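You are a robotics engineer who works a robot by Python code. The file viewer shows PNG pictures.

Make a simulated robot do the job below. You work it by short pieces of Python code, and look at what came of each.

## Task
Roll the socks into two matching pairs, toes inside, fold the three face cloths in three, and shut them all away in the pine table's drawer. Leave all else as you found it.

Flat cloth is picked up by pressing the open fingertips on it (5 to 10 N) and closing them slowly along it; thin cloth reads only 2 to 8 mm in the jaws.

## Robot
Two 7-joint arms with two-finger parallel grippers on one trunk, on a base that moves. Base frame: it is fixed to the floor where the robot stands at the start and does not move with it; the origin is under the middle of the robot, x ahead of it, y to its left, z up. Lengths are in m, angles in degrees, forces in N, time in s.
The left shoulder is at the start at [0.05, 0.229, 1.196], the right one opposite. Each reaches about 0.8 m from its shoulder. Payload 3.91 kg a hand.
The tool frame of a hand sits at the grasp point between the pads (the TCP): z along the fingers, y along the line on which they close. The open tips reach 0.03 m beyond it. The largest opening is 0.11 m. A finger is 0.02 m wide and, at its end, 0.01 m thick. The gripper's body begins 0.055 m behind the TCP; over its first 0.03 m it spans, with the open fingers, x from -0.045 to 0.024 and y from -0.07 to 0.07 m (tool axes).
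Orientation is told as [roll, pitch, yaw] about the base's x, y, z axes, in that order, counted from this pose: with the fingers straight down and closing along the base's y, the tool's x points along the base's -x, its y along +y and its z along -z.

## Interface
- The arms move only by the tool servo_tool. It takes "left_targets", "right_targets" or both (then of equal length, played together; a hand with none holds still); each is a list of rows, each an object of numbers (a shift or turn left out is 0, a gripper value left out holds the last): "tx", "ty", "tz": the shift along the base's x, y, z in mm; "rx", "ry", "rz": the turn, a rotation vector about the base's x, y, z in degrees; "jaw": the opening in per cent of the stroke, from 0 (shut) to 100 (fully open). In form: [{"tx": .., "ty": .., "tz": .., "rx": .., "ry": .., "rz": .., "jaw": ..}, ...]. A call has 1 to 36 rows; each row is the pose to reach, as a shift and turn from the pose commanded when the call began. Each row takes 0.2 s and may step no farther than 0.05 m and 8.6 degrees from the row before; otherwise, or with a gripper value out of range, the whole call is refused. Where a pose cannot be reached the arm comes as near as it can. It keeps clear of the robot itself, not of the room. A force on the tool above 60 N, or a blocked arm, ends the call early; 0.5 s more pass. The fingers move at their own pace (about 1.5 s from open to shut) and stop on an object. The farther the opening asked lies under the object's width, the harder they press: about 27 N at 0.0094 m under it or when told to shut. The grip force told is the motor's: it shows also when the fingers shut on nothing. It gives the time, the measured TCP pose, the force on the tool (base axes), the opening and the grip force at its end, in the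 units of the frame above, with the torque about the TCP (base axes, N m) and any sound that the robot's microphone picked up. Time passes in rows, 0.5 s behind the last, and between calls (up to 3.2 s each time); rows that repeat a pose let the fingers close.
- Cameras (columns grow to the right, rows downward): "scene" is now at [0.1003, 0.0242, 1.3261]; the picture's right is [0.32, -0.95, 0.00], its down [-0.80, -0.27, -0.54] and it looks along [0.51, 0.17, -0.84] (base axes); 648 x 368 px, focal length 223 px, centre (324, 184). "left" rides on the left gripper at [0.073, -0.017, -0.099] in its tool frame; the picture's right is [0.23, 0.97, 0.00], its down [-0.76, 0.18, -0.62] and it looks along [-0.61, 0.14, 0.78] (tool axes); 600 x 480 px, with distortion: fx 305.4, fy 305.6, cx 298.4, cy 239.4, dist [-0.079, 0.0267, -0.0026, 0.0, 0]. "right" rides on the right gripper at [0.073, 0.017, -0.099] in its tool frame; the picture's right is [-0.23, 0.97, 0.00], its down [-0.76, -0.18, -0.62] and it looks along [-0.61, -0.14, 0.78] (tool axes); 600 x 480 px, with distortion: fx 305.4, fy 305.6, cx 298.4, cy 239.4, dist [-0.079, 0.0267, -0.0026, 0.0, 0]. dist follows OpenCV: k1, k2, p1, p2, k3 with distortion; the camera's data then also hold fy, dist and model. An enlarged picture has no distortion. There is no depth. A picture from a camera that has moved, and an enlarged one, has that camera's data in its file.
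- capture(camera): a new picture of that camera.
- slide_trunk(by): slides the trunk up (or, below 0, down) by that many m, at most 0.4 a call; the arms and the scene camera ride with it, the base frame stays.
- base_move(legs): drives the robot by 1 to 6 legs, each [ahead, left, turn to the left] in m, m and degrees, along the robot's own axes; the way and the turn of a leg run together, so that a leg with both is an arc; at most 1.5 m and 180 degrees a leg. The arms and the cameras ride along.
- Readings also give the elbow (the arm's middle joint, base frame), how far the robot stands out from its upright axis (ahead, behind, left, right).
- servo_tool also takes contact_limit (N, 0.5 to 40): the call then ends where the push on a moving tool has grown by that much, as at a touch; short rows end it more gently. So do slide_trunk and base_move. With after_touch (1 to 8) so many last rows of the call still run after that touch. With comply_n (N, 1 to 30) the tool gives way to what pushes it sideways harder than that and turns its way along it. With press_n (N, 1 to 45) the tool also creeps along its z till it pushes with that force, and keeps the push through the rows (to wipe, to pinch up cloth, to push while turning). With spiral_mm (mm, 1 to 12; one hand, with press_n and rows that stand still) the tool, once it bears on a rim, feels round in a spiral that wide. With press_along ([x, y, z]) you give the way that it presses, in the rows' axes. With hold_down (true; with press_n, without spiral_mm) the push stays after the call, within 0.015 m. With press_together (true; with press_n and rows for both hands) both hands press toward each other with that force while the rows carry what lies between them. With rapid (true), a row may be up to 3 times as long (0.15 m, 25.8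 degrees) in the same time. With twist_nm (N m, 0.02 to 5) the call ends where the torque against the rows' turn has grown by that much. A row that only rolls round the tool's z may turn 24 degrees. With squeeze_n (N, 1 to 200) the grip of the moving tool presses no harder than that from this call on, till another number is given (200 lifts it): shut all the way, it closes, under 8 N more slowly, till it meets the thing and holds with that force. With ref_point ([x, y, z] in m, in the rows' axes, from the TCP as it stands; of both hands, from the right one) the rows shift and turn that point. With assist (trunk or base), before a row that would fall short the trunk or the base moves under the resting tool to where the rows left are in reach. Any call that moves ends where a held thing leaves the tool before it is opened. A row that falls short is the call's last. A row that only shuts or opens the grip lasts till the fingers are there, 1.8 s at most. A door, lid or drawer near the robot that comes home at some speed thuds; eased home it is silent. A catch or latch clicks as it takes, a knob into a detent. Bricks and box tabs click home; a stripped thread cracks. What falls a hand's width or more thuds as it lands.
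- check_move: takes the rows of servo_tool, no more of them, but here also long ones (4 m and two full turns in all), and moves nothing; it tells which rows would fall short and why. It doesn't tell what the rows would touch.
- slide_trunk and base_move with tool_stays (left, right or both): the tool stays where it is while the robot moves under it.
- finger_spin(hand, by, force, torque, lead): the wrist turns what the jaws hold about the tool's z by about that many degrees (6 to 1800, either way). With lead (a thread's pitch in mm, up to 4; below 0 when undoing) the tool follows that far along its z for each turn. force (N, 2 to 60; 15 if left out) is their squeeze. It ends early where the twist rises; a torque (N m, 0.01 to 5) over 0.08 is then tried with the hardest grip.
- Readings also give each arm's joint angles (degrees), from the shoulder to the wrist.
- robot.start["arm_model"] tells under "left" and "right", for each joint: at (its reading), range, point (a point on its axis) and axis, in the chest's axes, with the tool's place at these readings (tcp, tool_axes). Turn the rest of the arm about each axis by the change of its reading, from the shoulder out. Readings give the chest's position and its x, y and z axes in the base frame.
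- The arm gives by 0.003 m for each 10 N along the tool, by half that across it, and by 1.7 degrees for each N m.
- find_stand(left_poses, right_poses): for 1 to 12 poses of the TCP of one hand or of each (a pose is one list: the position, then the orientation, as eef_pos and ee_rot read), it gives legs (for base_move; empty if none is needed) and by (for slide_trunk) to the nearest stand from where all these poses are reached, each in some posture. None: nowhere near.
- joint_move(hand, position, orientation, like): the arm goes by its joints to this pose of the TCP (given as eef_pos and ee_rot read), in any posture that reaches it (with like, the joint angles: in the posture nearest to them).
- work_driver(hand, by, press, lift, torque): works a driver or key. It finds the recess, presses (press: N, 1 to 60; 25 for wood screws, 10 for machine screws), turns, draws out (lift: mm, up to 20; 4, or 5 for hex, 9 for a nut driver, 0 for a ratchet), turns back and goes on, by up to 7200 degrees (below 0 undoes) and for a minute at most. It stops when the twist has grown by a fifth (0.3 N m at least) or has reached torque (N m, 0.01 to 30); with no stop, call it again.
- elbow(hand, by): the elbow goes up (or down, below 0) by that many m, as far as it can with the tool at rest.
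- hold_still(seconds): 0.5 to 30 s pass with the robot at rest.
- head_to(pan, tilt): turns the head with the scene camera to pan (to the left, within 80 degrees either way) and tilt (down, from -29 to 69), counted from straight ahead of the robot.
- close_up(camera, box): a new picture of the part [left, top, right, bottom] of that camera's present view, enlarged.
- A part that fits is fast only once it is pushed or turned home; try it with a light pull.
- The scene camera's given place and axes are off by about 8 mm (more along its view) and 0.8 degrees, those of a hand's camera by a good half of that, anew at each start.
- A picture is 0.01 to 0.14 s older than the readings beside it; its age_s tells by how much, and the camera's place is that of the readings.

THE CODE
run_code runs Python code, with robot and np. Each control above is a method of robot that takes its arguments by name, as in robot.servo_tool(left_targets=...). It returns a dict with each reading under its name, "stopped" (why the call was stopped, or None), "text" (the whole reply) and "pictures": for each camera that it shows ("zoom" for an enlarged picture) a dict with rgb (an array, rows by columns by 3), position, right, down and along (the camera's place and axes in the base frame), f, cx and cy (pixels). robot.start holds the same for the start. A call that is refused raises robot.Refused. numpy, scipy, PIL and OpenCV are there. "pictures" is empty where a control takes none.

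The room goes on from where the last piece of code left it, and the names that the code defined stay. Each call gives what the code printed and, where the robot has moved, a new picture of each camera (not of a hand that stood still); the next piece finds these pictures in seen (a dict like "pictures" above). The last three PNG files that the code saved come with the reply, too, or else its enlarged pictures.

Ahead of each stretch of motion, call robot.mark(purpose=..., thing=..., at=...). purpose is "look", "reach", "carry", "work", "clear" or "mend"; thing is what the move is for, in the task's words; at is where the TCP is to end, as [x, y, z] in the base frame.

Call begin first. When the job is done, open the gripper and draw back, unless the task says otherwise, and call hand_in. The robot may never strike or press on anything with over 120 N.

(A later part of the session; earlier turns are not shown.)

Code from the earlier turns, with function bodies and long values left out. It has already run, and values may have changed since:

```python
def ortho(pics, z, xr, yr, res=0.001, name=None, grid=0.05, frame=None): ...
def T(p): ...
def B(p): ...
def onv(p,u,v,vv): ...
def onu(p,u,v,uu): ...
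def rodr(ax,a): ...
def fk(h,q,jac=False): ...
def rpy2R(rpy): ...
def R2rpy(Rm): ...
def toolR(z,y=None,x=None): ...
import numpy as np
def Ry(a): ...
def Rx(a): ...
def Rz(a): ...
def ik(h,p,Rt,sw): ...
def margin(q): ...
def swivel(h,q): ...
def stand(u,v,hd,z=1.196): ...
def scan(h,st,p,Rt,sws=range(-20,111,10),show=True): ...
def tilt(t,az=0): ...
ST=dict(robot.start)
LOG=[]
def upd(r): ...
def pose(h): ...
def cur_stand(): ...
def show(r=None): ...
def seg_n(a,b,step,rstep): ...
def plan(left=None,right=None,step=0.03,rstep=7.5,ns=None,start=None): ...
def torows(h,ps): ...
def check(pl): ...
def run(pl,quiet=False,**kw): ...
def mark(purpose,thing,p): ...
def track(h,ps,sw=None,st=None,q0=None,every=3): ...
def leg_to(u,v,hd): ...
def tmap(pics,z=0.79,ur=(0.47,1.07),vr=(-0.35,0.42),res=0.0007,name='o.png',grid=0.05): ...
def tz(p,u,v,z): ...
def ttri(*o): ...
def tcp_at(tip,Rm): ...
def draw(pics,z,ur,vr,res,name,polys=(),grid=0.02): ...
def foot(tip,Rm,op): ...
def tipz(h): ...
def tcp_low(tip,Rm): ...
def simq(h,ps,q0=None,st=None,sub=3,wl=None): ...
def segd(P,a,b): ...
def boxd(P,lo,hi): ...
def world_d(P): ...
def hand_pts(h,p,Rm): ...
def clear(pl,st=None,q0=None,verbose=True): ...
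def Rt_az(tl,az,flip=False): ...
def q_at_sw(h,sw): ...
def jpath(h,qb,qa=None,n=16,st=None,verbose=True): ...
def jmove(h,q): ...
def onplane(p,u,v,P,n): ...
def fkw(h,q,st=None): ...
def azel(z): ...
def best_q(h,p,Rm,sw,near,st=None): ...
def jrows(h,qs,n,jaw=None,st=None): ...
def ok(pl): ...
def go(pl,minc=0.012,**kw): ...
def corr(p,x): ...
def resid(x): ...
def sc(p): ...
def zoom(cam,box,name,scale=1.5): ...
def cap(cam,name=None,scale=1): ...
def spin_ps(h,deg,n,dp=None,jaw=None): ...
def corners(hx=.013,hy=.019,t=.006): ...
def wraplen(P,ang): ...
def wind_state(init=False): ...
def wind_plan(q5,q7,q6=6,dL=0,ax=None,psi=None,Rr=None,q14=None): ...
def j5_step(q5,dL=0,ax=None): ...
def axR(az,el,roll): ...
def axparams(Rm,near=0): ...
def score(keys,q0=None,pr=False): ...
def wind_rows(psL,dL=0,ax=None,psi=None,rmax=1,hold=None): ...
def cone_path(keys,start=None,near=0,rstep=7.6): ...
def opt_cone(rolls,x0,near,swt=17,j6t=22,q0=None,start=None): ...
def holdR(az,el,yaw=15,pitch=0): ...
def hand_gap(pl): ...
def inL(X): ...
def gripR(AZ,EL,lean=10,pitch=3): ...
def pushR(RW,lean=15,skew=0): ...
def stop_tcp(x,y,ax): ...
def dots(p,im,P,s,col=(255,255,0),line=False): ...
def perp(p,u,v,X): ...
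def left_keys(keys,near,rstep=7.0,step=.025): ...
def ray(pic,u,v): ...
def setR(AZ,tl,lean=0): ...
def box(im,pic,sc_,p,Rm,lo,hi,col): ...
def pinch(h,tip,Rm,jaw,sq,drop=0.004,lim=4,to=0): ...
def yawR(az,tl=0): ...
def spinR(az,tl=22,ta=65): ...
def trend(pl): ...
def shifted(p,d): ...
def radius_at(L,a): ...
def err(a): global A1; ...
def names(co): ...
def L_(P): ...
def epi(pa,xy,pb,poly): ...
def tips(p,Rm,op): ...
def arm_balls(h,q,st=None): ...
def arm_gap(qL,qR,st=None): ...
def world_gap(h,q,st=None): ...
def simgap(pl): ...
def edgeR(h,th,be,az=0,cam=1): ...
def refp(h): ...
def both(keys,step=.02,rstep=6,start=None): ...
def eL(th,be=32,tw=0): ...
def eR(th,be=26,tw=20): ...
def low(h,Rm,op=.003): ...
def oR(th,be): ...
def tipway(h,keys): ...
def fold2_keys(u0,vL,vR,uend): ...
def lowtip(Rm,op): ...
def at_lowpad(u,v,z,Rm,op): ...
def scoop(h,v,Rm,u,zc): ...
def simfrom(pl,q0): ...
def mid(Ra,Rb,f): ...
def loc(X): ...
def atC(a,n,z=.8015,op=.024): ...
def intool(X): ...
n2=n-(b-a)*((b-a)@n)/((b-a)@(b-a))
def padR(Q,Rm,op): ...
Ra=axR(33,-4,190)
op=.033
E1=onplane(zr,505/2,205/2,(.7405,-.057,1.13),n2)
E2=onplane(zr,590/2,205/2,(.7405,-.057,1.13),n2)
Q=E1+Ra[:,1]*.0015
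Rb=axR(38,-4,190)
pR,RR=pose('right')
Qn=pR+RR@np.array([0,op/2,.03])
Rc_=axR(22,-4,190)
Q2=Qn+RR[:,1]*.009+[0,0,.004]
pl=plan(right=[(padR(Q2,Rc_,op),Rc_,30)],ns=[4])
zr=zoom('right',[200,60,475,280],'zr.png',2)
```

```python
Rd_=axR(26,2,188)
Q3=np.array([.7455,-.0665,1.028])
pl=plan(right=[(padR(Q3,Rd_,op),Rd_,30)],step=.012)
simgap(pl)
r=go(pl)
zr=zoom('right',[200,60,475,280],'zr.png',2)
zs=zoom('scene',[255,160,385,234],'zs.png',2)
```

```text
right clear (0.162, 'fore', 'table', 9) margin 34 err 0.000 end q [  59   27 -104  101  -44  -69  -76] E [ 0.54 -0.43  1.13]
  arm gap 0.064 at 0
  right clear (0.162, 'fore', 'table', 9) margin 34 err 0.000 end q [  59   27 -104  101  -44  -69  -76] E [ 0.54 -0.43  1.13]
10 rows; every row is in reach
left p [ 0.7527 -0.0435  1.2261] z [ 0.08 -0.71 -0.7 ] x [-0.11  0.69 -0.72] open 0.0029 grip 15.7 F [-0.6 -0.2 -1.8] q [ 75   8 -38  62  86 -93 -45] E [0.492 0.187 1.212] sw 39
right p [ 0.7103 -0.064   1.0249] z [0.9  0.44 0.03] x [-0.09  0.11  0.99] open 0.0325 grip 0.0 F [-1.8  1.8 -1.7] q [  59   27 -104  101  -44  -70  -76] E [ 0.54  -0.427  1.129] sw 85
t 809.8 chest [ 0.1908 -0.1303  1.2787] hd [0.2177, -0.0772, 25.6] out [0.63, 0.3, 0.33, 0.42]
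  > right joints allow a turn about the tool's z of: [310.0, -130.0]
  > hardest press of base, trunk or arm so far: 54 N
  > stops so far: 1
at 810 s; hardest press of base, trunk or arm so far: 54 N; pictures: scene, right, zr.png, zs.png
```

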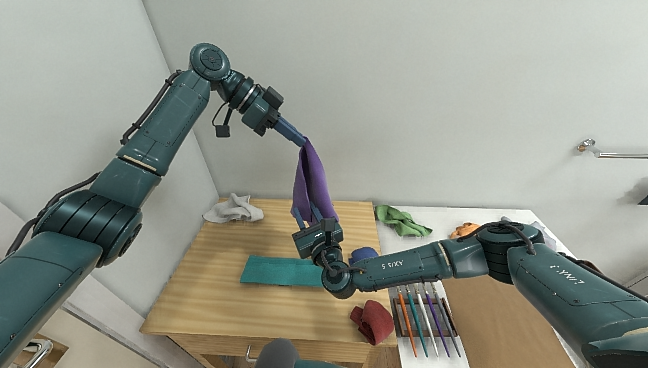

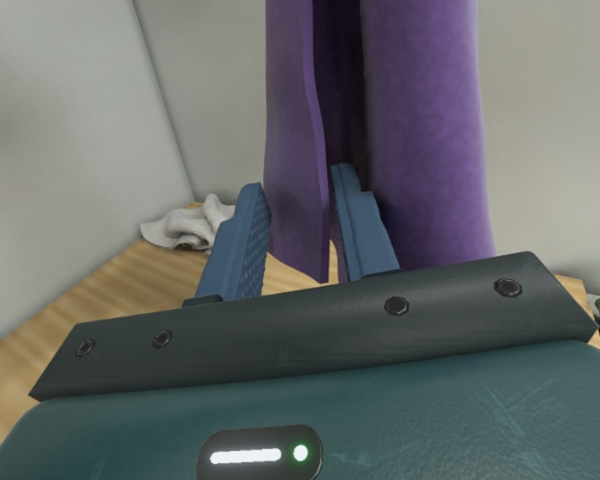

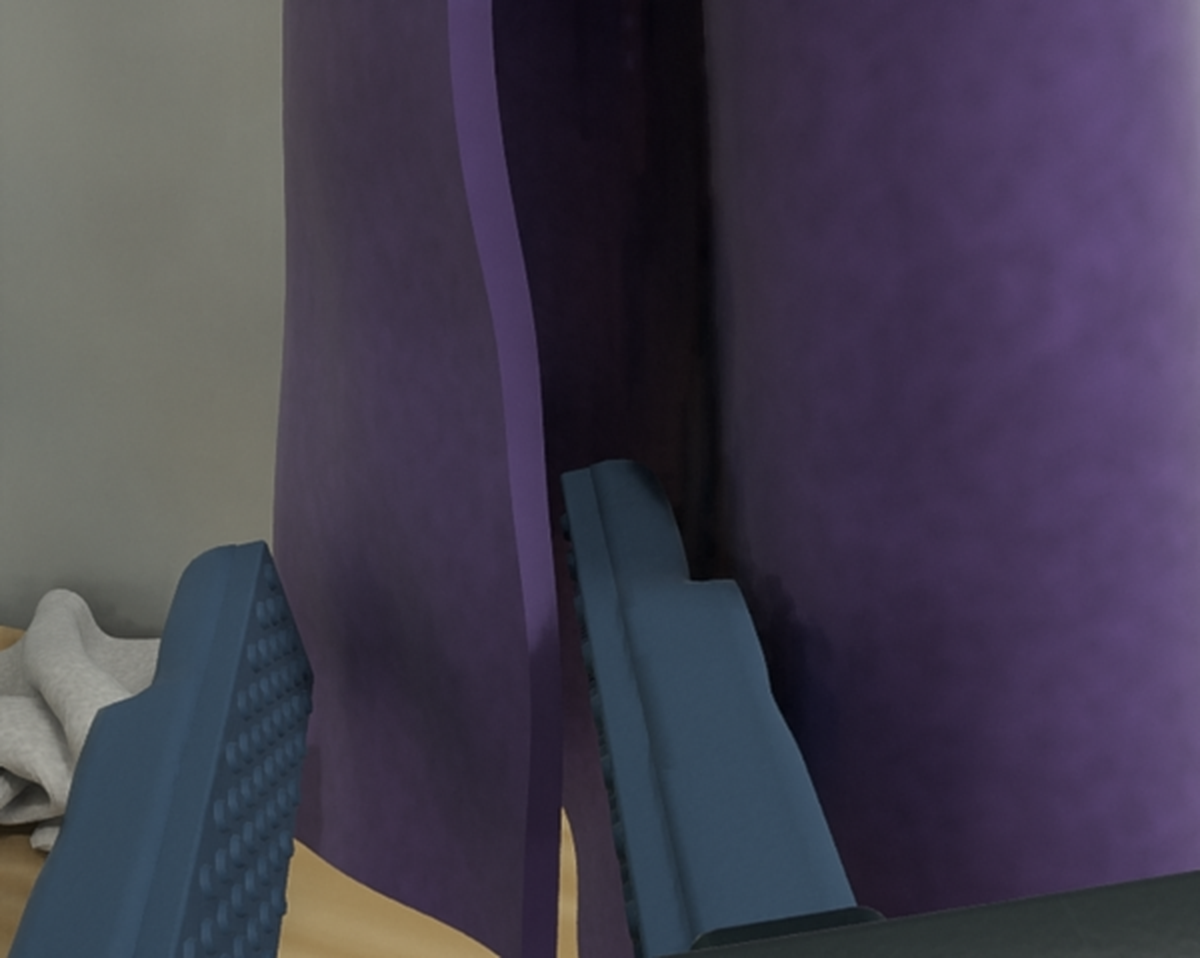

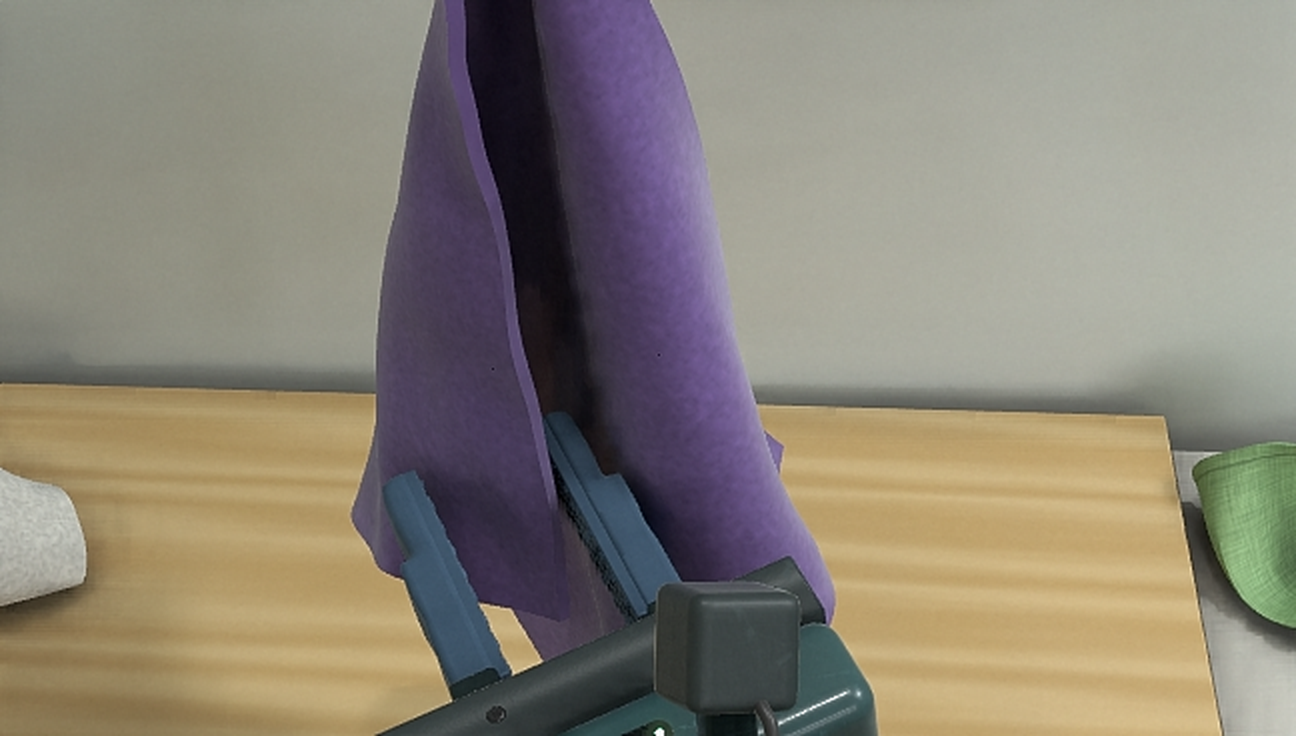

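```python
pR,RR=pose('right'); pr=seen['right']
X,e=ttri((pr,325,283),(zs,565/2,621/2)); print(X,e,(RR.T@(X-pR)*1e3).round(1))
for nm,a,b in (('r tip',(562,473),(547,416)),('l tip',(263,541),(414,470))):
    Y,e=ttri((zr,a[0]/2,a[1]/2),(zs,b[0]/2,b[1]/2)); print(nm,(RR.T@(Y-pR)*1e3).round(1),e)
for yy in (.008,.011,.014):
    print(yy,(RR.T@(onplane(pr,325,283,pR+RR[:,1]*yy,RR[:,1])-pR)*1e3).round(1))
for xx in (-.02,-.03,-.04):
    print(xx,(RR.T@(onplane(pr,325,283,pR+RR[:,0]*xx,RR[:,0])-pR)*1e3).round(1))
```

```text
[ 0.7105 -0.0738  0.9928] 0.0047 [-32.9   4.4  -5.1]
r tip [15.9 17.  18.1] 0.0017
l tip [  8.8 -18.4  27.2] 0.0043
0.008 [-17.1   8.  -14.2]
0.011 [  9.3  11.  -39. ]
0.014 [ 35.8  14.  -63.8]
-0.02 [-20.    7.7 -11.4]
-0.03 [-30.    6.5  -2.1]
-0.04 [-40.    5.4   7.3]
at 810 s; hardest press of base, trunk or arm so far: 54 N; pictures: none, as the robot has not moved
```

```python
pl=plan(right=[(pR+RR[:,1]*.003+[0,0,.003],RR,12),(None,None,0),(None,None,0)],ns=[3,2,2])
r=run(pl,squeeze_n=14)
print(ST['right_opening'])
```

```text
left p [ 0.7528 -0.0435  1.2261] z [ 0.08 -0.71 -0.7 ] x [-0.11  0.69 -0.72] open 0.0029 grip 16.0 F [-0.5 -0.3 -1.7] q [ 75   8 -38  62  86 -93 -45] E [0.492 0.187 1.212] sw 39
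right p [ 0.7123 -0.0673  1.0282] z [0.9  0.44 0.03] x [-0.09  0.11  0.99] open 0.0033 grip 14.5 F [-2.1  1.3 -1.8] q [  59   28 -103  102  -44  -69  -77] E [ 0.541 -0.431  1.131] sw 85
t 813.2 chest [ 0.1908 -0.1303  1.2787] hd [0.2177, -0.0772, 25.6] out [0.63, 0.3, 0.33, 0.42]
  > left_mean force: [-0.47, -0.44, -1.8]
  > right_mean force: [-2.54, 0.91, -1.82]
  > right joints allow a turn about the tool's z of: [300.0, -130.0]
  > hardest press of base, trunk or arm so far: 54 N
  > stops so far: 1
0.0033
at 813 s; hardest press of base, trunk or arm so far: 54 N; pictures: scene, right
```

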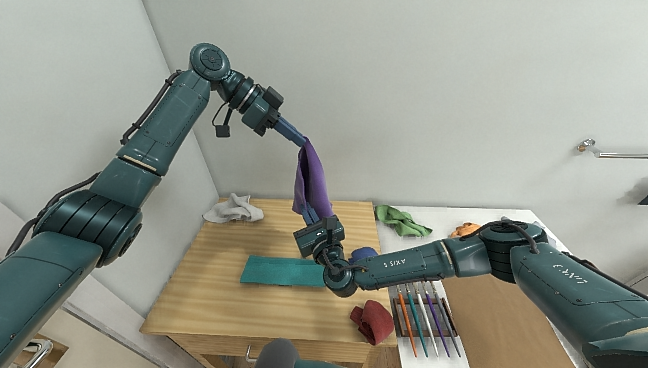

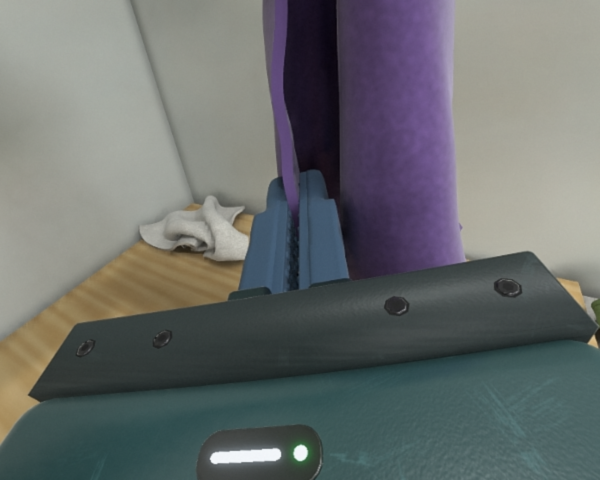

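```python
a,b=refp('left'),refp('right'); print(a,b,np.linalg.norm(a-b))
def nv(v,L): v=np.array(v,float); return v/np.linalg.norm(v)*L
Lg=.163
keys=[((.725,-.055,1.135),nv((.25,.4,.88),Lg),axR(-62,-42,410),axR(28,-10,195)),
      ((.69,-.03,1.125),nv((.12,.82,.55),Lg),axR(-48,-40,450),axR(32,-25,212)),
      ((.64,0.005,1.10),(0,Lg,0),eL(45),eR(45))]
pl=both(keys); simgap(pl); hand_gap(pl)
w,o=clear(pl,verbose=False); print([round(swivel('left',x[0])) for x in o['left'][::2]]); print([round(swivel('right',x[0])) for x in o['right'][::2]])
q0={h:o[h][-1][0] for h in o}
st0=(np.array(keys[-1][0]),np.array(keys[-1][1]),eL(45),eR(45),0,0)
p2=both([((.545,.012,1.07),(0,Lg,0),eL(42),eR(42)),((.54,.012,1.035),(0,Lg,0),eL(42),eR(42)),((.60,.012,.98),(0,Lg,0),eL(42),eR(42))],start=st0)
_=clear(p2,q0=q0)
```

```text
[ 0.7542 -0.0581  1.1981] [ 0.7141 -0.0648  1.0382] 0.16494512493979321
  left clear (-0.018, 'upper', 'lever', 25) margin 23 err 0.001 end q [ 23  35 -11 121  64 -77 104] E [0.29 0.3  1.05]
  right clear (0.172, 'fore', 'table', 0) margin 16 err 0.000 end q [  98   33 -111  128   31  -64 -135] E [ 0.57 -0.45  1.31]
  arm gap 0.109 at 25
hand gap 0.113 25
[39, 39, 38, 38, 38, 39, 38, 38, 37, 37, 37, 37, 37]
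[85, 86, 87, 88, 89, 89, 91, 93, 95, 97, 98, 101, 103]
  left clear (-0.021, 'upper', 'lever', 0) margin 7 err 0.000 end q [  2  34  -9 119  61 -66  91] E [0.2  0.28 1.02]
  right clear (0.152, 'body', 'table', 11) margin 5 err 0.000 end q [  83   26 -121  123   11  -66 -123] E [ 0.58 -0.42  1.23]
at 813 s; hardest press of base, trunk or arm so far: 54 N; pictures: none, as the robot has not moved
```

```python
for sw in (15,10,5,0):
    q,E=q_at_sw('left',sw); print(sw,np.round(q).astype(int),E.round(3))
    w,o=clear(pl,q0={'left':q,'right':np.array(ST['right_joint angles'])}); _=clear(p2,q0={h:o[h][-1][0] for h in o})
```

```text
15 [  69   -3  -17   62   64 -105  -49] [0.495 0.134 1.185]
  left clear (0.098, 'fore', 'wall', 25) margin 2 err 0.001 end q [  24   -9   16  121   36 -113   76] E [0.35 0.09 1.01]
  right clear (0.172, 'fore', 'table', 0) margin 16 err 0.000 end q [  98   33 -111  128   31  -64 -135] E [ 0.57 -0.45  1.31]
  left clear (0.091, 'fore', 'wall', 9) margin 2 err 0.000 end q [  4  -2  14 119  43 -96  68] E [0.24 0.1  0.97]
  right clear (0.152, 'body', 'table', 11) margin 5 err 0.000 end q [  83   26 -121  123   11  -66 -123] E [ 0.58 -0.42  1.23]
10 [  68   -5  -13   62   60 -108  -50] [0.495 0.122 1.183]
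  left clear (0.098, 'fore', 'wall', 25) margin 2 err 0.001 end q [  24   -9   16  121   36 -113   76] E [0.35 0.09 1.01]
  right clear (0.172, 'fore', 'table', 0) margin 16 err 0.000 end q [  98   33 -111  128   31  -64 -135] E [ 0.57 -0.45  1.31]
  left clear (0.091, 'fore', 'wall', 9) margin 2 err 0.000 end q [  4  -2  14 119  43 -96  68] E [0.24 0.1  0.97]
  right clear (0.152, 'body', 'table', 11) margin 5 err 0.000 end q [  83   26 -121  123   11  -66 -123] E [ 0.58 -0.42  1.23]
5 [  68   -8   -9   62   55 -110  -51] [0.495 0.11  1.181]
  left clear (0.098, 'fore', 'wall', 25) margin 2 err 0.001 end q [  24   -9   16  121   36 -113   76] E [0.35 0.09 1.01]
  right clear (0.172, 'fore', 'table', 0) margin 16 err 0.000 end q [  98   33 -111  128   31  -64 -135] E [ 0.57 -0.45  1.31]
  left clear (0.091, 'fore', 'wall', 9) margin 2 err 0.000 end q [  4  -2  14 119  43 -96  68] E [0.24 0.1  0.97]
  right clear (0.152, 'body', 'table', 11) margin 5 err 0.000 end q [  83   26 -121  123   11  -66 -123] E [ 0.58 -0.42  1.23]
0 [  67  -10   -4   62   50 -112  -53] [0.495 0.097 1.181]
  left clear (0.098, 'fore', 'wall', 25) margin 2 err 0.001 end q [  24   -9   16  121   36 -113   76] E [0.35 0.09 1.01]
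  right clear (0.172, 'fore', 'table', 0) margin 16 err 0.000 end q [  98   33 -111  128   31  -64 -135] E [ 0.57 -0.45  1.31]
  left clear (0.091, 'fore', 'wall', 9) margin 2 err 0.000 end q [  4  -2  14 119  43 -96  68] E [0.24 0.1  0.97]
  right clear (0.152, 'body', 'table', 11) margin 5 err 0.000 end q [  83   26 -121  123   11  -66 -123] E [ 0.58 -0.42  1.23]
at 813 s; hardest press of base, trunk or arm so far: 54 N; pictures: none, as the robot has not moved
```

```python
keys=[((.725,-.055,1.135),nv((.25,.4,.88),Lg),axR(-56,-39,405),axR(28,-10,195)),
      ((.69,-.03,1.125),nv((.12,.82,.55),Lg),axR(-42,-37,448),axR(32,-25,212)),
      ((.64,0.005,1.10),(0,Lg,0),eL(45),eR(45))]
pl=both(keys)
for sw in (30,25,20,15):
    q,E=q_at_sw('left',sw); print(sw,np.round(q).astype(int),E.round(3))
    w,o=clear({'left':pl['left']},q0={'left':q}); print('    ',[round(swivel('left',x[0])) for x in o['left'][::3]],[round(x[0][5]) for x in o['left'][::3]]); _=clear({'left':p2['left']},q0={'left':o['left'][-1][0]})
print(swivel('left',np.array(LOG[186]['left_joint angles'])),swivel('left',np.array(LOG[182]['left_joint angles'])))
```

```text
30 [ 72   4 -30  62  78 -98 -46] [0.494 0.168 1.199]
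  left clear (0.056, 'upper', 'lever', 22) margin 18 err 0.001 end q [ 21  13   3 121  52 -97  92] E [0.31 0.2  1.  ]
     [29, 27, 26, 25, 23, 21, 18, 15, 12] [-97, -94, -92, -91, -92, -93, -95, -96, -97]
  left clear (0.065, 'upper', 'lever', 0) margin 7 err 0.000 end q [  1  11   6 119  51 -86  78] E [0.22 0.17 0.98]
25 [  71    2  -26   62   73 -100  -47] [0.494 0.157 1.194]
  left clear (0.094, 'upper', 'lever', 21) margin 11 err 0.001 end q [  22    4    8  121   46 -104   86] E [0.33 0.15 1.  ]
     [24, 22, 20, 19, 16, 13, 9, 6, 2] [-100, -97, -96, -95, -96, -98, -100, -102, -104]
  left clear (0.089, 'fore', 'lever', 11) margin 6 err 0.000 end q [  3   2  11 119  46 -93  71] E [0.23 0.13 0.97]
20 [  70   -1  -21   62   69 -103  -48] [0.495 0.145 1.189]
  left clear (0.099, 'fore', 'wall', 25) margin 5 err 0.001 end q [  23   -4   13  121   40 -110   80] E [0.34 0.11 1.  ]
     [19, 16, 14, 12, 9, 5, 1, -3, -7] [-102, -100, -99, -99, -101, -102, -105, -107, -109]
  left clear (0.091, 'fore', 'wall', 9) margin 2 err 0.000 end q [  4  -2  14 119  43 -96  68] E [0.24 0.1  0.97]
15 [  69   -3  -17   62   64 -105  -49] [0.495 0.134 1.185]
  left clear (0.099, 'fore', 'wall', 25) margin 2 err 0.001 end q [  25   -9   16  121   36 -113   75] E [0.35 0.09 1.01]
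     [14, 11, 8, 6, 2, -2, -7, -11, -15] [-105, -103, -103, -103, -104, -106, -109, -112, -113]
  left clear (0.091, 'fore', 'wall', 9) margin 2 err 0.000 end q [  4  -2  14 119  43 -96  68] E [0.24 0.1  0.97]
16.277497812058925 9.716522013528548
at 813 s; hardest press of base, trunk or arm so far: 54 N; pictures: none, as the robot has not moved
```

```python
r=upd(robot.elbow(hand='left',by=-.014)); print(swivel('left',np.array(ST['left_joint angles'])))
pl=both(keys); g=simgap(pl)
mark('work','purple face cloth',(.64,0,1.10))
r=go(pl,minc=.04)
```

```text
33.28727563015171
  left clear (0.03, 'upper', 'lever', 23) margin 20 err 0.001 end q [ 21  20  -1 121  56 -92  96] E [0.3  0.23 1.01]
  right clear (0.172, 'fore', 'table', 0) margin 16 err 0.000 end q [  98   33 -111  128   31  -64 -135] E [ 0.57 -0.45  1.31]
  arm gap 0.109 at 25
  left clear (0.03, 'upper', 'lever', 23) margin 20 err 0.001 end q [ 21  20  -1 121  56 -92  96] E [0.3  0.23 1.01]
  right clear (0.172, 'fore', 'table', 0) margin 16 err 0.000 end q [  98   33 -111  128   31  -64 -135] E [ 0.57 -0.45  1.31]
NOT RUN: clearance 0.03
at 815 s; hardest press of base, trunk or arm so far: 54 N; pictures: scene
```

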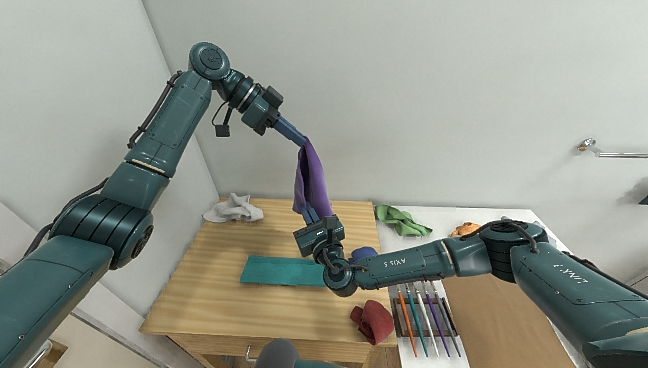

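```python
pl=both(keys[:2]); g=simgap(pl)
r=go(pl,minc=.045)
```

```text
left clear (0.048, 'upper', 'lever', 19) margin 20 err 0.001 end q [ 42  18 -15 110  55 -91  78] E [0.4  0.23 1.07]
  right clear (0.172, 'fore', 'table', 0) margin 19 err 0.000 end q [  84   39 -109  125    2  -63 -116] E [ 0.56 -0.48  1.24]
  arm gap 0.121 at 19
  left clear (0.048, 'upper', 'lever', 19) margin 20 err 0.001 end q [ 42  18 -15 110  55 -91  78] E [0.4  0.23 1.07]
  right clear (0.172, 'fore', 'table', 0) margin 19 err 0.000 end q [  84   39 -109  125    2  -63 -116] E [ 0.56 -0.48  1.24]
20 rows; every row is in reach
left p [0.6887 0.0612 1.1879] z [ 0.59 -0.54 -0.6 ] x [-0.69 -0.73 -0.03] open 0.0029 grip 16.7 F [-0.2 -1.4 -1.4] q [ 42  18 -15 110  55 -92  77] E [0.395 0.229 1.07 ] sw 23
right p [ 0.6774 -0.1048  1.0734] z [ 0.77  0.48 -0.42] x [0.02 0.64 0.77] open 0.0033 grip 14.0 F [-2.2  2.  -1.7] q [  84   39 -110  125    2  -63 -116] E [ 0.557 -0.482  1.243] sw 98
t 819.9 chest [ 0.1911 -0.1302  1.2771] hd [0.2177, -0.0772, 25.6] out [0.55, 0.3, 0.38, 0.48]
  > left joints allow a turn about the tool's z of: [260.0, -120.0]
  > right joints allow a turn about the tool's z of: [280.0, -100.0]
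  > hardest press of base, trunk or arm so far: 54 N
  > stops so far: 1
at 820 s; hardest press of base, trunk or arm so far: 54 N; pictures: scene, right, left
```

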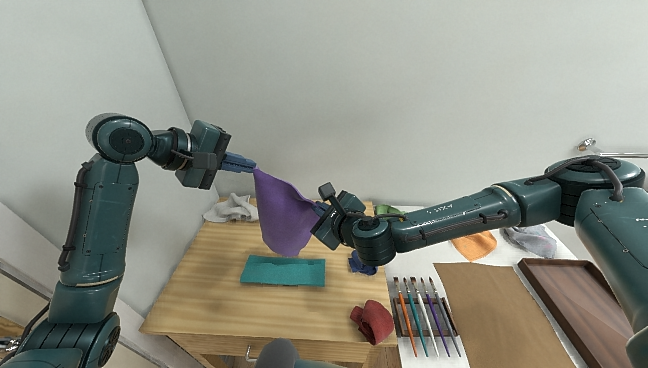

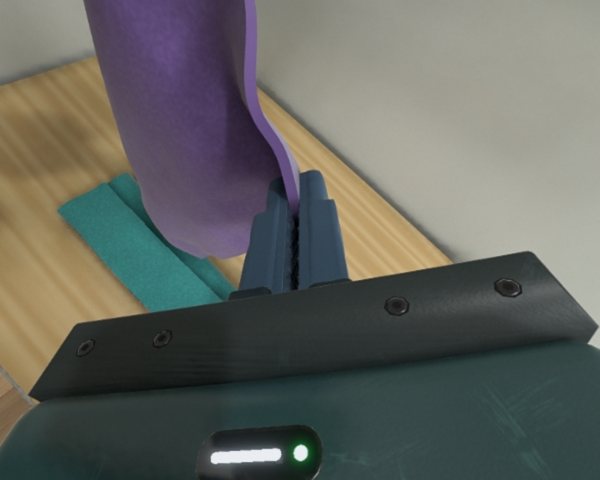

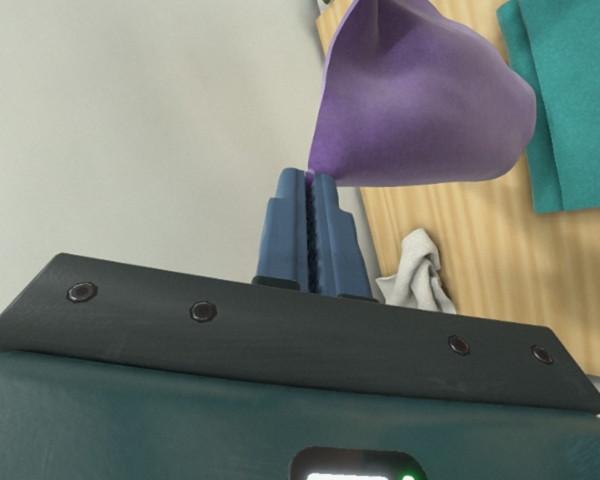

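```python
pl=both([((.64,0.005,1.10),(0,.166,0),eL(45),eR(45))])
for sw in (23,19,16,13,10):
    q,E=q_at_sw('left',sw); print(sw,np.round(q).astype(int),E.round(3))
    w,o=clear({'left':pl['left']},q0={'left':q}); _=clear({'left':p2['left']},q0={'left':o['left'][-1][0]})
```

```text
23 [ 42  18 -15 110  55 -91  77] [0.396 0.229 1.07 ]
  left clear (0.03, 'upper', 'lever', 3) margin 23 err 0.001 end q [ 21  19  -1 121  56 -92  96] E [0.3  0.23 1.01]
  left clear (0.032, 'upper', 'lever', 0) margin 7 err 0.000 end q [  1  18   2 120  54 -81  82] E [0.21 0.2  0.98]
19 [ 41  15 -12 110  53 -94  75] [0.398 0.214 1.064]
  left clear (0.047, 'upper', 'lever', 2) margin 20 err 0.001 end q [ 21  15   2 121  54 -95  94] E [0.31 0.21 1.01]
  left clear (0.054, 'upper', 'lever', 1) margin 7 err 0.000 end q [  1  13   5 120  52 -84  79] E [0.21 0.18 0.98]
16 [ 41  12 -10 110  51 -96  74] [0.4   0.202 1.061]
  left clear (0.06, 'upper', 'lever', 2) margin 17 err 0.001 end q [ 21  12   3 121  52 -98  92] E [0.32 0.19 1.  ]
  left clear (0.069, 'upper', 'lever', 0) margin 7 err 0.000 end q [  2  10   7 120  51 -87  77] E [0.22 0.16 0.97]
13 [ 41  10  -9 110  49 -98  72] [0.403 0.19  1.058]
  left clear (0.073, 'upper', 'lever', 2) margin 15 err 0.001 end q [  21    9    5  121   50 -100   90] E [0.32 0.18 1.  ]
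  left clear (0.083, 'fore', 'lever', 11) margin 7 err 0.000 end q [  2   7   8 120  49 -89  75] E [0.22 0.15 0.97]
10 [  40    7   -7  110   47 -100   71] [0.405 0.178 1.055]
  left clear (0.085, 'upper', 'lever', 1) margin 12 err 0.001 end q [  22    6    7  121   48 -103   88] E [0.33 0.16 1.  ]
  left clear (0.086, 'fore', 'lever', 11) margin 7 err 0.000 end q [  3   4  10 120  47 -92  73] E [0.23 0.14 0.97]
at 820 s; hardest press of base, trunk or arm so far: 54 N; pictures: none, as the robot has not moved
```

```python
r=upd(robot.elbow(hand='left',by=-.012)); print(swivel('left',np.array(ST['left_joint angles'])))
pl=both([((.64,0.005,1.10),(0,.166,0),eL(45),eR(45))])
simgap(pl)
r=go(pl,minc=.04)
```

```text
15.795661933583006
  left clear (0.061, 'upper', 'lever', 2) margin 17 err 0.001 end q [ 21  12   4 121  52 -98  91] E [0.32 0.19 1.  ]
  right clear (0.232, 'body', 'table', 0) margin 16 err 0.000 end q [  98   33 -111  128   31  -64 -135] E [ 0.57 -0.45  1.31]
  arm gap 0.112 at 5
  left clear (0.061, 'upper', 'lever', 2) margin 17 err 0.001 end q [ 21  12   4 121  52 -98  91] E [0.32 0.19 1.  ]
  right clear (0.232, 'body', 'table', 0) margin 16 err 0.000 end q [  98   33 -111  128   31  -64 -135] E [ 0.57 -0.45  1.31]
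6 rows; every row is in reach
left p [0.6254 0.1123 1.115 ] z [ 0.6  -0.53 -0.61] x [-0.37 -0.85  0.37] open 0.0029 grip 15.8 F [-0.5 -1.8 -1.2] q [ 21  12   3 121  52 -98  92] E [0.316 0.193 1.003] sw 10
right p [ 0.6385 -0.0884  1.0964] z [ 0.64  0.44 -0.63] x [-0.05  0.84  0.53] open 0.0033 grip 13.9 F [-1.3  1.4 -1.7] q [  98   33 -111  128   30  -64 -135] E [ 0.571 -0.453  1.308] sw 104
t 825.0 chest [ 0.1911 -0.1306  1.2774] hd [0.2177, -0.0772, 25.6] out [0.5, 0.3, 0.35, 0.45]
  > left joints allow a turn about the tool's z of: [280.0, -100.0]
  > right joints allow a turn about the tool's z of: [320.0, -80.0]
  > hardest press of base, trunk or arm so far: 54 N
  > stops so far: 1
at 825 s; hardest press of base, trunk or arm so far: 54 N; pictures: scene, right, left
```

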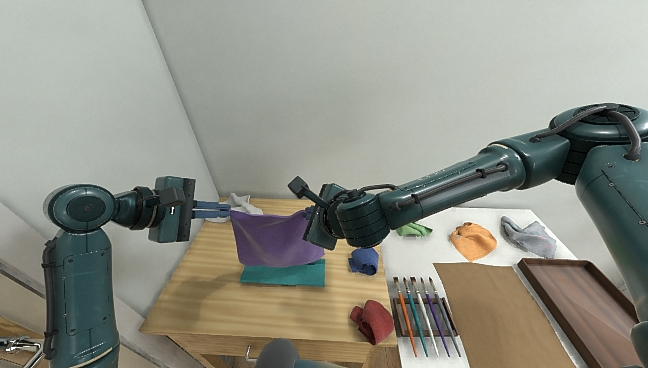

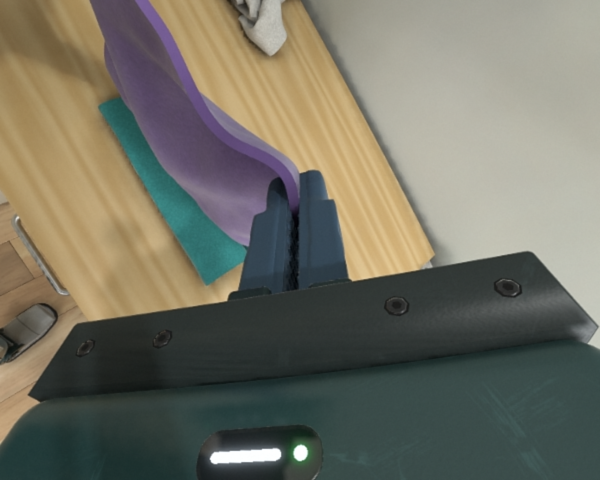

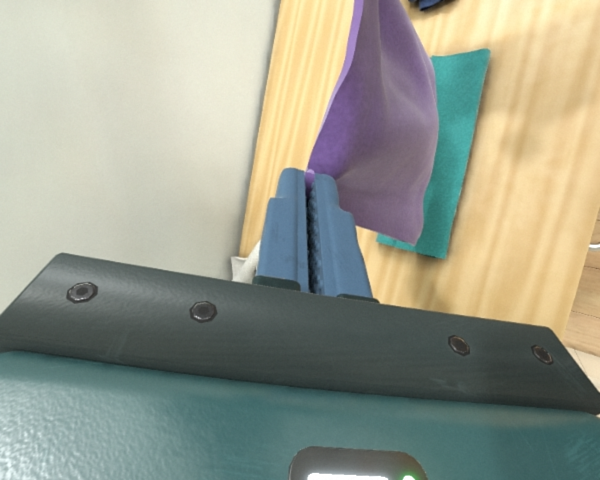

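```python
zs=zoom('scene',[205,195,355,280],'zs.png',2)
zl=zoom('left',[230,0,560,264],'zl.png',2)
zr=zoom('right',[40,0,370,264],'zr.png',2)
```

```text
at 829 s; hardest press of base, trunk or arm so far: 54 N; pictures: zs.png, zl.png, zr.png
```

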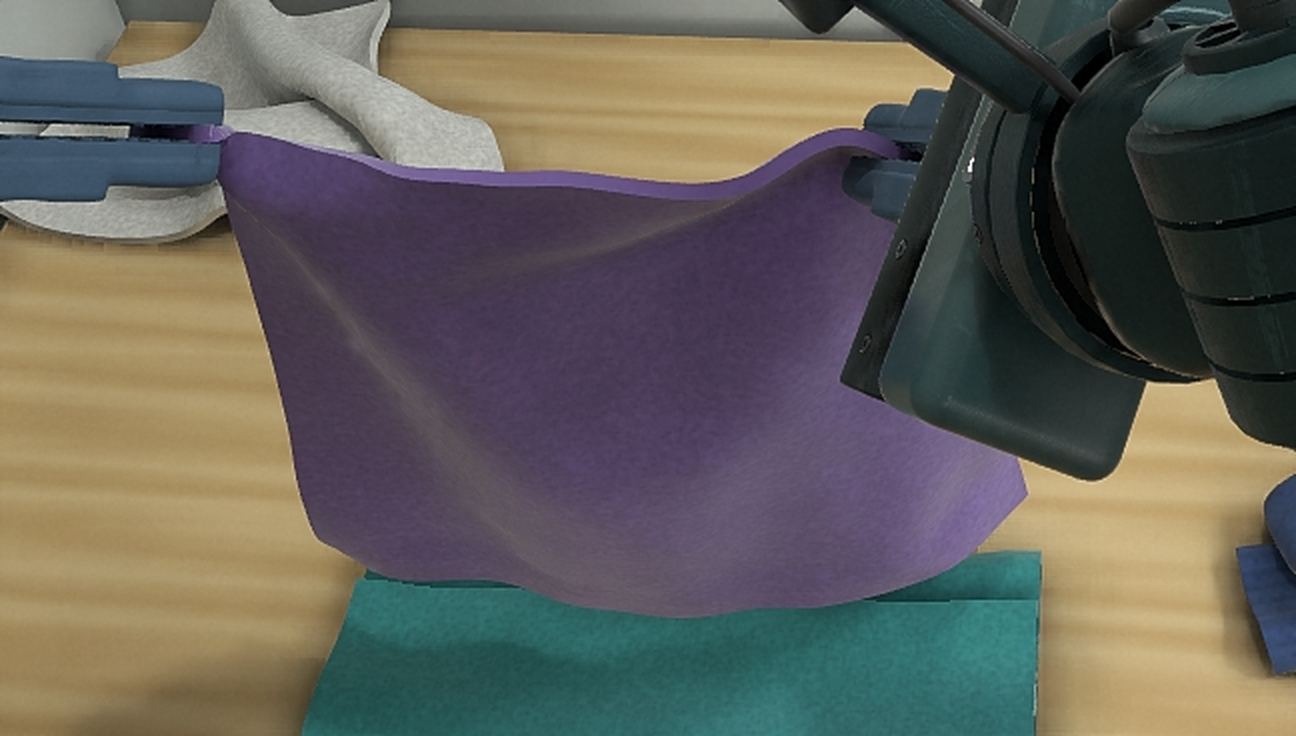

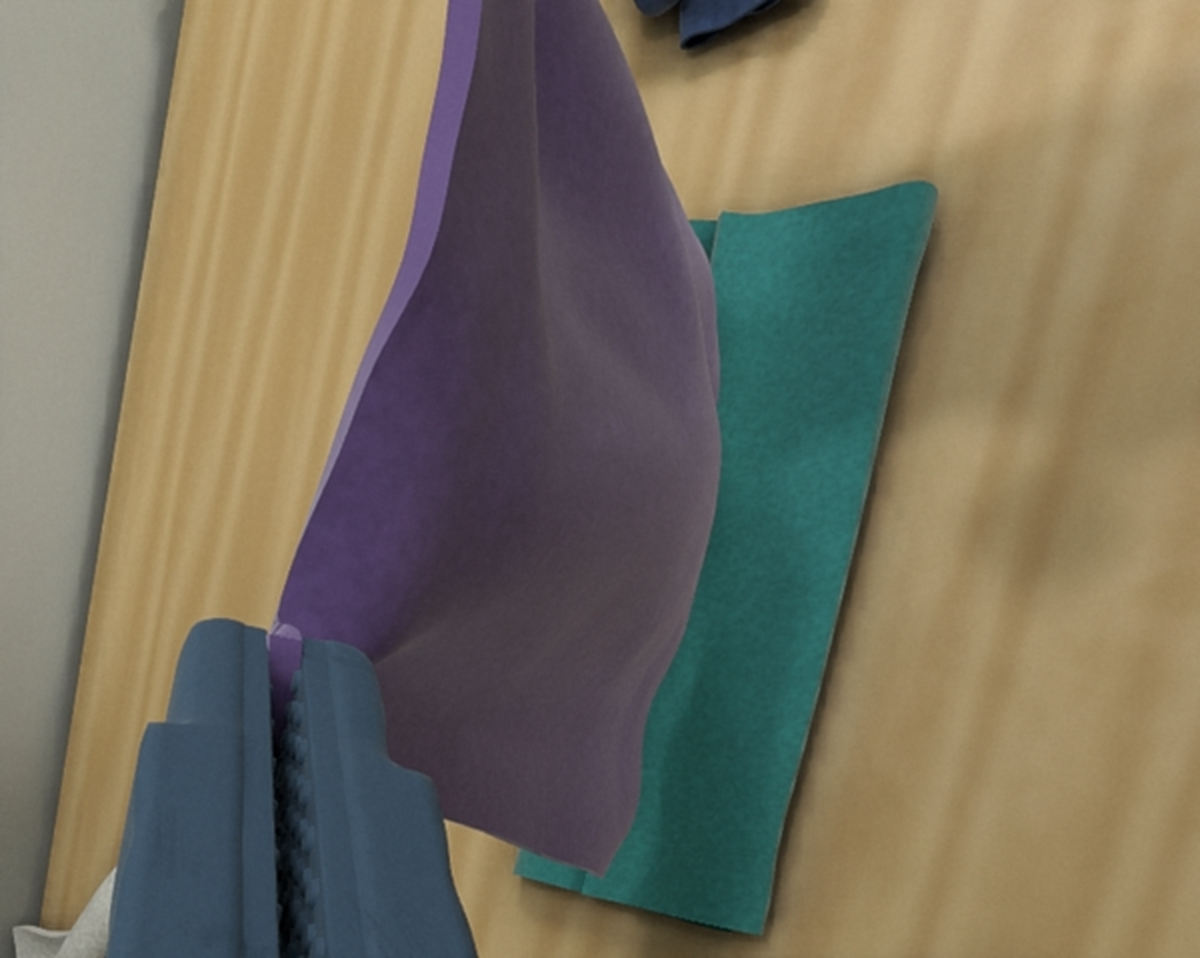

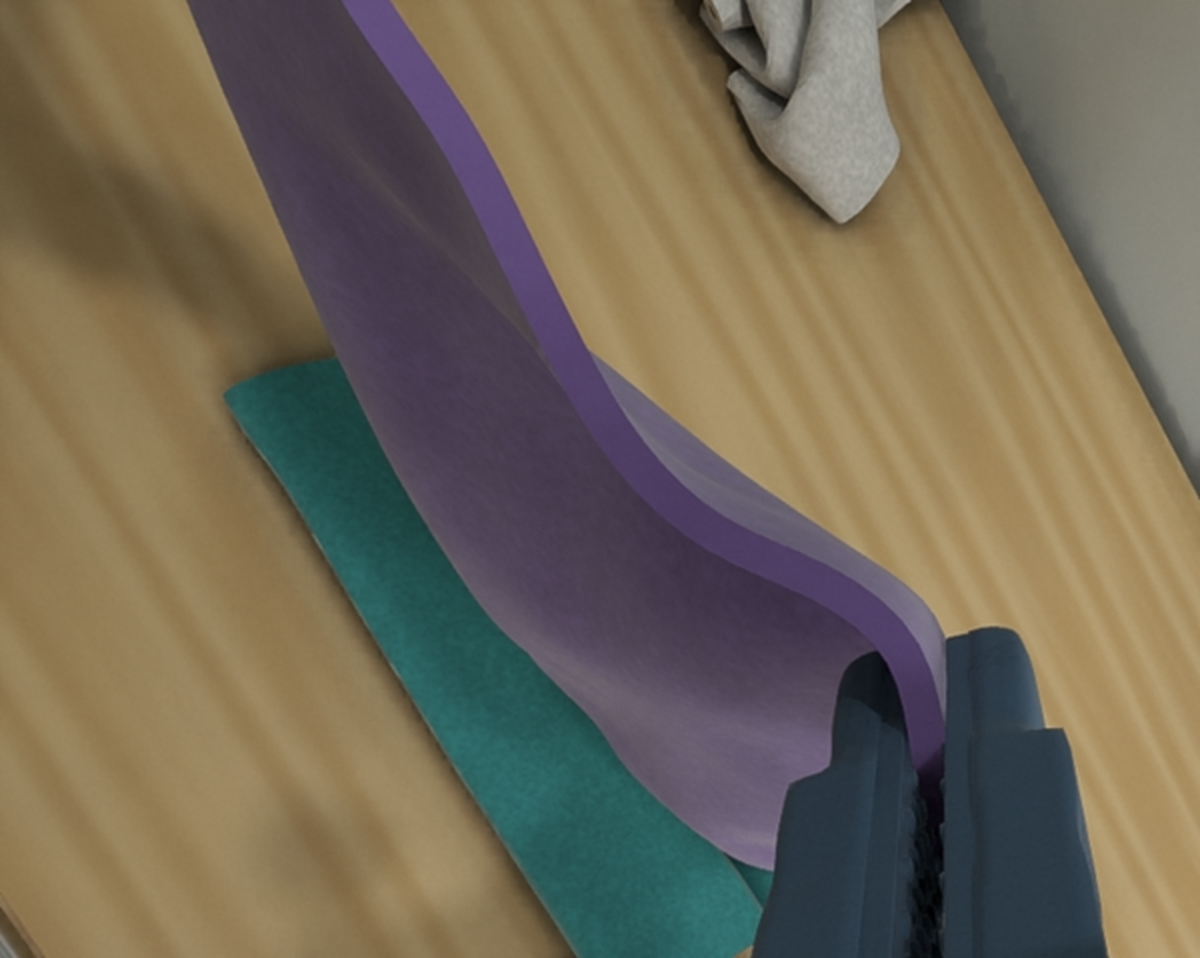

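```python
P4,e=ttri((zs,318/2,540/2),(zl,601/2,877/2)); print('P4',P4,e,'len',np.linalg.norm(P4-refp('left')))
for z in (.86,.87,.88): print('P2',tz(zs,1027/2,492/2,z).round(3),'mid',tz(zs,690/2,617/2,z).round(3))
bs=np.array([(318,540),(400,580),(520,587),(600,610),(690,617),(850,602),(950,568),(1027,492)])/2
for xy in [(640,790),(650,700),(690,600),(720,450),(712,270)]: print(epi(zl,np.array(xy)/2,zs,bs))
print('teal left cam',[tz(zl,x/2,y/2,.812).round(3) for x,y in [(765,935),(938,188),(517,875),(583,893),(722,212)]])
print('teal scene',[tz(zs,x/2,y/2,.815).round(3) for x,y in [(1042,552),(1040,600),(358,580)]])
print(refp('left'),refp('right'))
s_=cap('scene'); tmap([s_],z=.812,ur=(.47,.85),vr=(-.32,.25),res=.0005,name='o.png',grid=.02)
```

```text
P4 [0.652  0.119  0.8978] 0.0021 len 0.2054657440786987
P2 [ 0.704 -0.107  0.86 ] mid [0.651 0.003 0.86 ]
P2 [ 0.697 -0.107  0.87 ] mid [0.645 0.001 0.87 ]
P2 [ 0.69  -0.108  0.88 ] mid [ 0.639 -0.001  0.88 ]
(array([0.6604, 0.0889, 0.8589]), np.float64(0.0001))
(array([0.6723, 0.0562, 0.8323]), np.float64(0.0))
(array([0.6653, 0.0214, 0.8366]), np.float64(0.0001))
(array([ 0.6651, -0.027 ,  0.8438]), np.float64(0.0003))
(array([ 0.6775, -0.0818,  0.8529]), np.float64(0.0002))
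teal left cam [array([0.622, 0.129, 0.812]), array([ 0.625, -0.121,  0.812]), array([0.715, 0.129, 0.812]), array([0.687, 0.13 , 0.812]), array([ 0.693, -0.123,  0.812])]
teal scene [array([ 0.709, -0.113,  0.815]), array([ 0.69 , -0.113,  0.815]), array([0.687, 0.137, 0.815])]
[0.6397 0.0881 1.1005] [ 0.6399 -0.0786  1.0998]
at 829 s; hardest press of base, trunk or arm so far: 54 N; pictures: o.png
```

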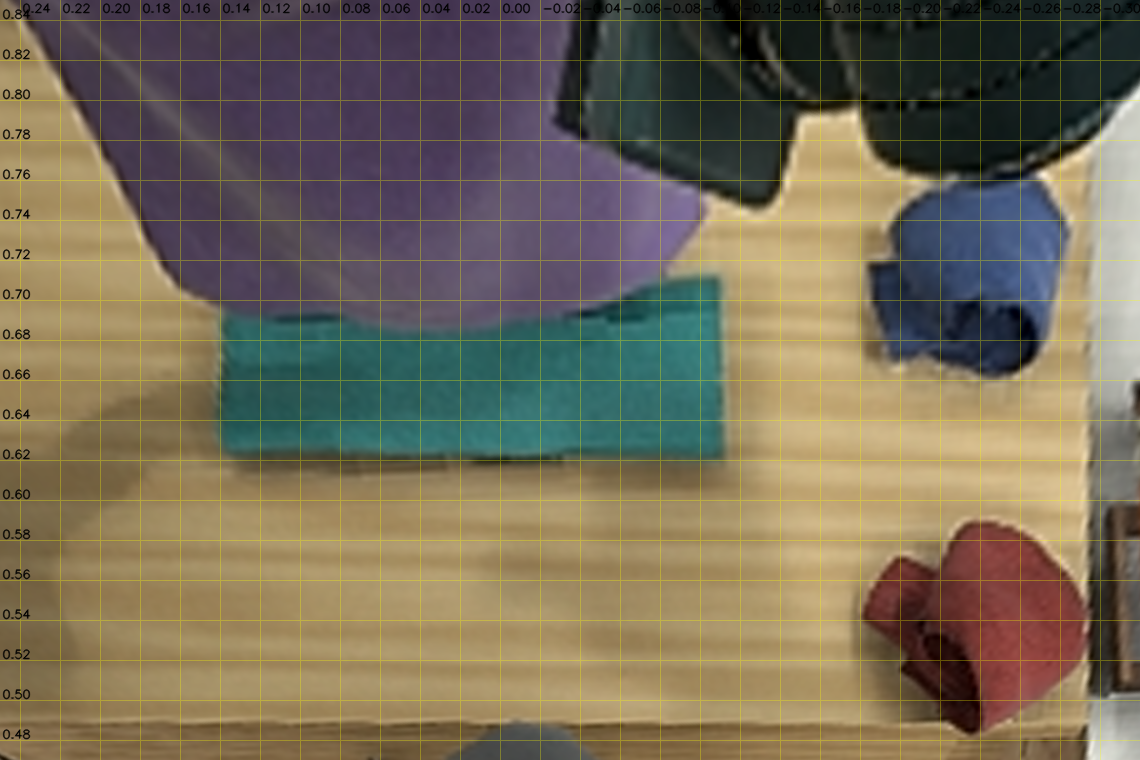

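```python
Lg=.172
for thL,thR,tw in ((38,35,2),(35,30,0),(40,38,5)):
    pl=both([((.575,.014,1.092),(0,Lg,0),eL(42),eR((45+thR)/2,26,10)),((.538,.017,1.066),(0,Lg,0),eL(thL),eR(thR,26,tw))])
    print(thL,thR,tw); simgap(pl)
```

```text
38 35 2
  left clear (0.064, 'upper', 'lever', 3) margin 8 err 0.000 end q [   5   15   14  136   60 -105   94] E [0.23 0.19 0.98]
  right clear (0.25, 'body', 'table', 6) margin 6 err 0.000 end q [  98   24 -115  138   33  -72 -137] E [ 0.58 -0.41  1.31]
  arm gap 0.107 at 6
35 30 0
  left clear (0.064, 'upper', 'lever', 3) margin 7 err 0.000 end q [   7   15   13  135   60 -108   97] E [0.24 0.2  0.98]
  right clear (0.256, 'body', 'table', 6) margin 7 err 0.000 end q [  99   26 -114  137   39  -67 -140] E [ 0.58 -0.42  1.32]
  arm gap 0.106 at 6
40 38 5
  left clear (0.064, 'upper', 'lever', 3) margin 8 err 0.000 end q [   4   14   14  136   60 -103   92] E [0.23 0.19 0.98]
  right clear (0.246, 'body', 'table', 6) margin 5 err 0.000 end q [  96   23 -115  139   30  -75 -133] E [ 0.59 -0.4   1.3 ]
  arm gap 0.108 at 6
at 829 s; hardest press of base, trunk or arm so far: 54 N; pictures: none, as the robot has not moved
```

```python
pl=both([((.575,.014,1.092),(0,Lg,0),eL(42),eR(39,26,10)),((.538,.017,1.066),(0,Lg,0),eL(38),eR(32,26,0))])
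r=go(pl,minc=.04)
```

```text
left clear (0.064, 'upper', 'lever', 3) margin 8 err 0.000 end q [   5   15   14  136   60 -105   94] E [0.23 0.19 0.98]
  right clear (0.254, 'body', 'table', 6) margin 7 err 0.000 end q [  99   25 -114  137   37  -69 -139] E [ 0.58 -0.41  1.31]
7 rows; every row is in reach
left p [0.5258 0.1272 1.0816] z [ 0.53 -0.53 -0.66] x [-0.33 -0.85  0.42] open 0.0029 grip 15.9 F [-0.4 -1.2 -1.4] q [  3  22  11 136  63 -98  97] E [0.215 0.227 0.994] sw 22
right p [ 0.5394 -0.0793  1.065 ] z [ 0.47  0.43 -0.77] x [-0.23  0.9   0.37] open 0.0033 grip 13.9 F [-1.   1.2 -1.6] q [  99   25 -114  137   38  -68 -140] E [ 0.582 -0.411  1.316] sw 106
t 830.5 chest [ 0.1911 -0.1304  1.2785] hd [0.2177, -0.0772, 25.6] out [0.41, 0.3, 0.41, 0.41]
  > left joints allow a turn about the tool's z of: [280.0, -80.0]
  > right joints allow a turn about the tool's z of: [310.0, -100.0]
  > hardest press of base, trunk or arm so far: 54 N
  > stops so far: 1
at 831 s; hardest press of base, trunk or arm so far: 54 N; pictures: scene, right, left
```

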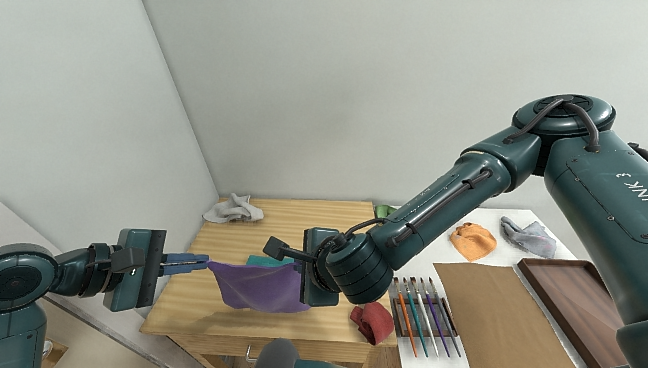

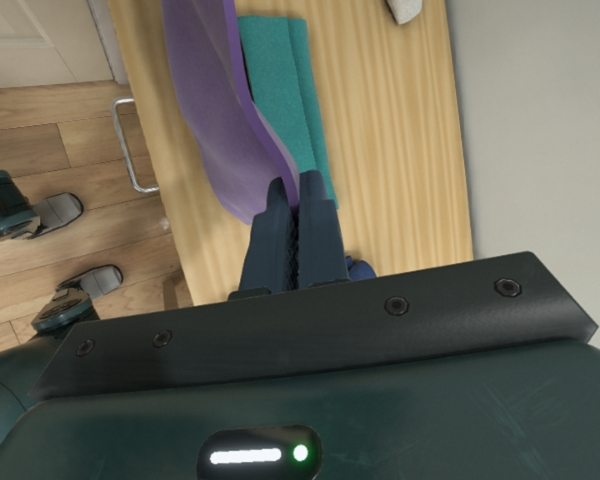

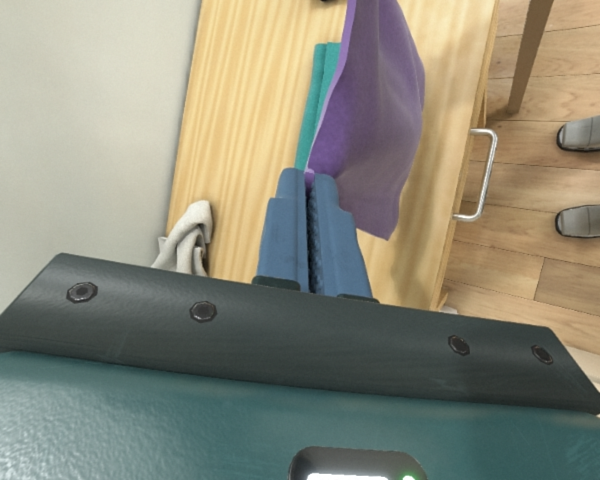

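```python
zs=zoom('scene',[195,245,345,330],'zs.png',2)
zl=zoom('left',[230,0,560,264],'zl.png',2)
zr=zoom('right',[70,0,400,264],'zr.png',2)
print(world_gap('left',np.array(ST['left_joint angles'])))
```

```text
0.04566936685167911
at 835 s; hardest press of base, trunk or arm so far: 54 N; pictures: zs.png, zl.png, zr.png
```

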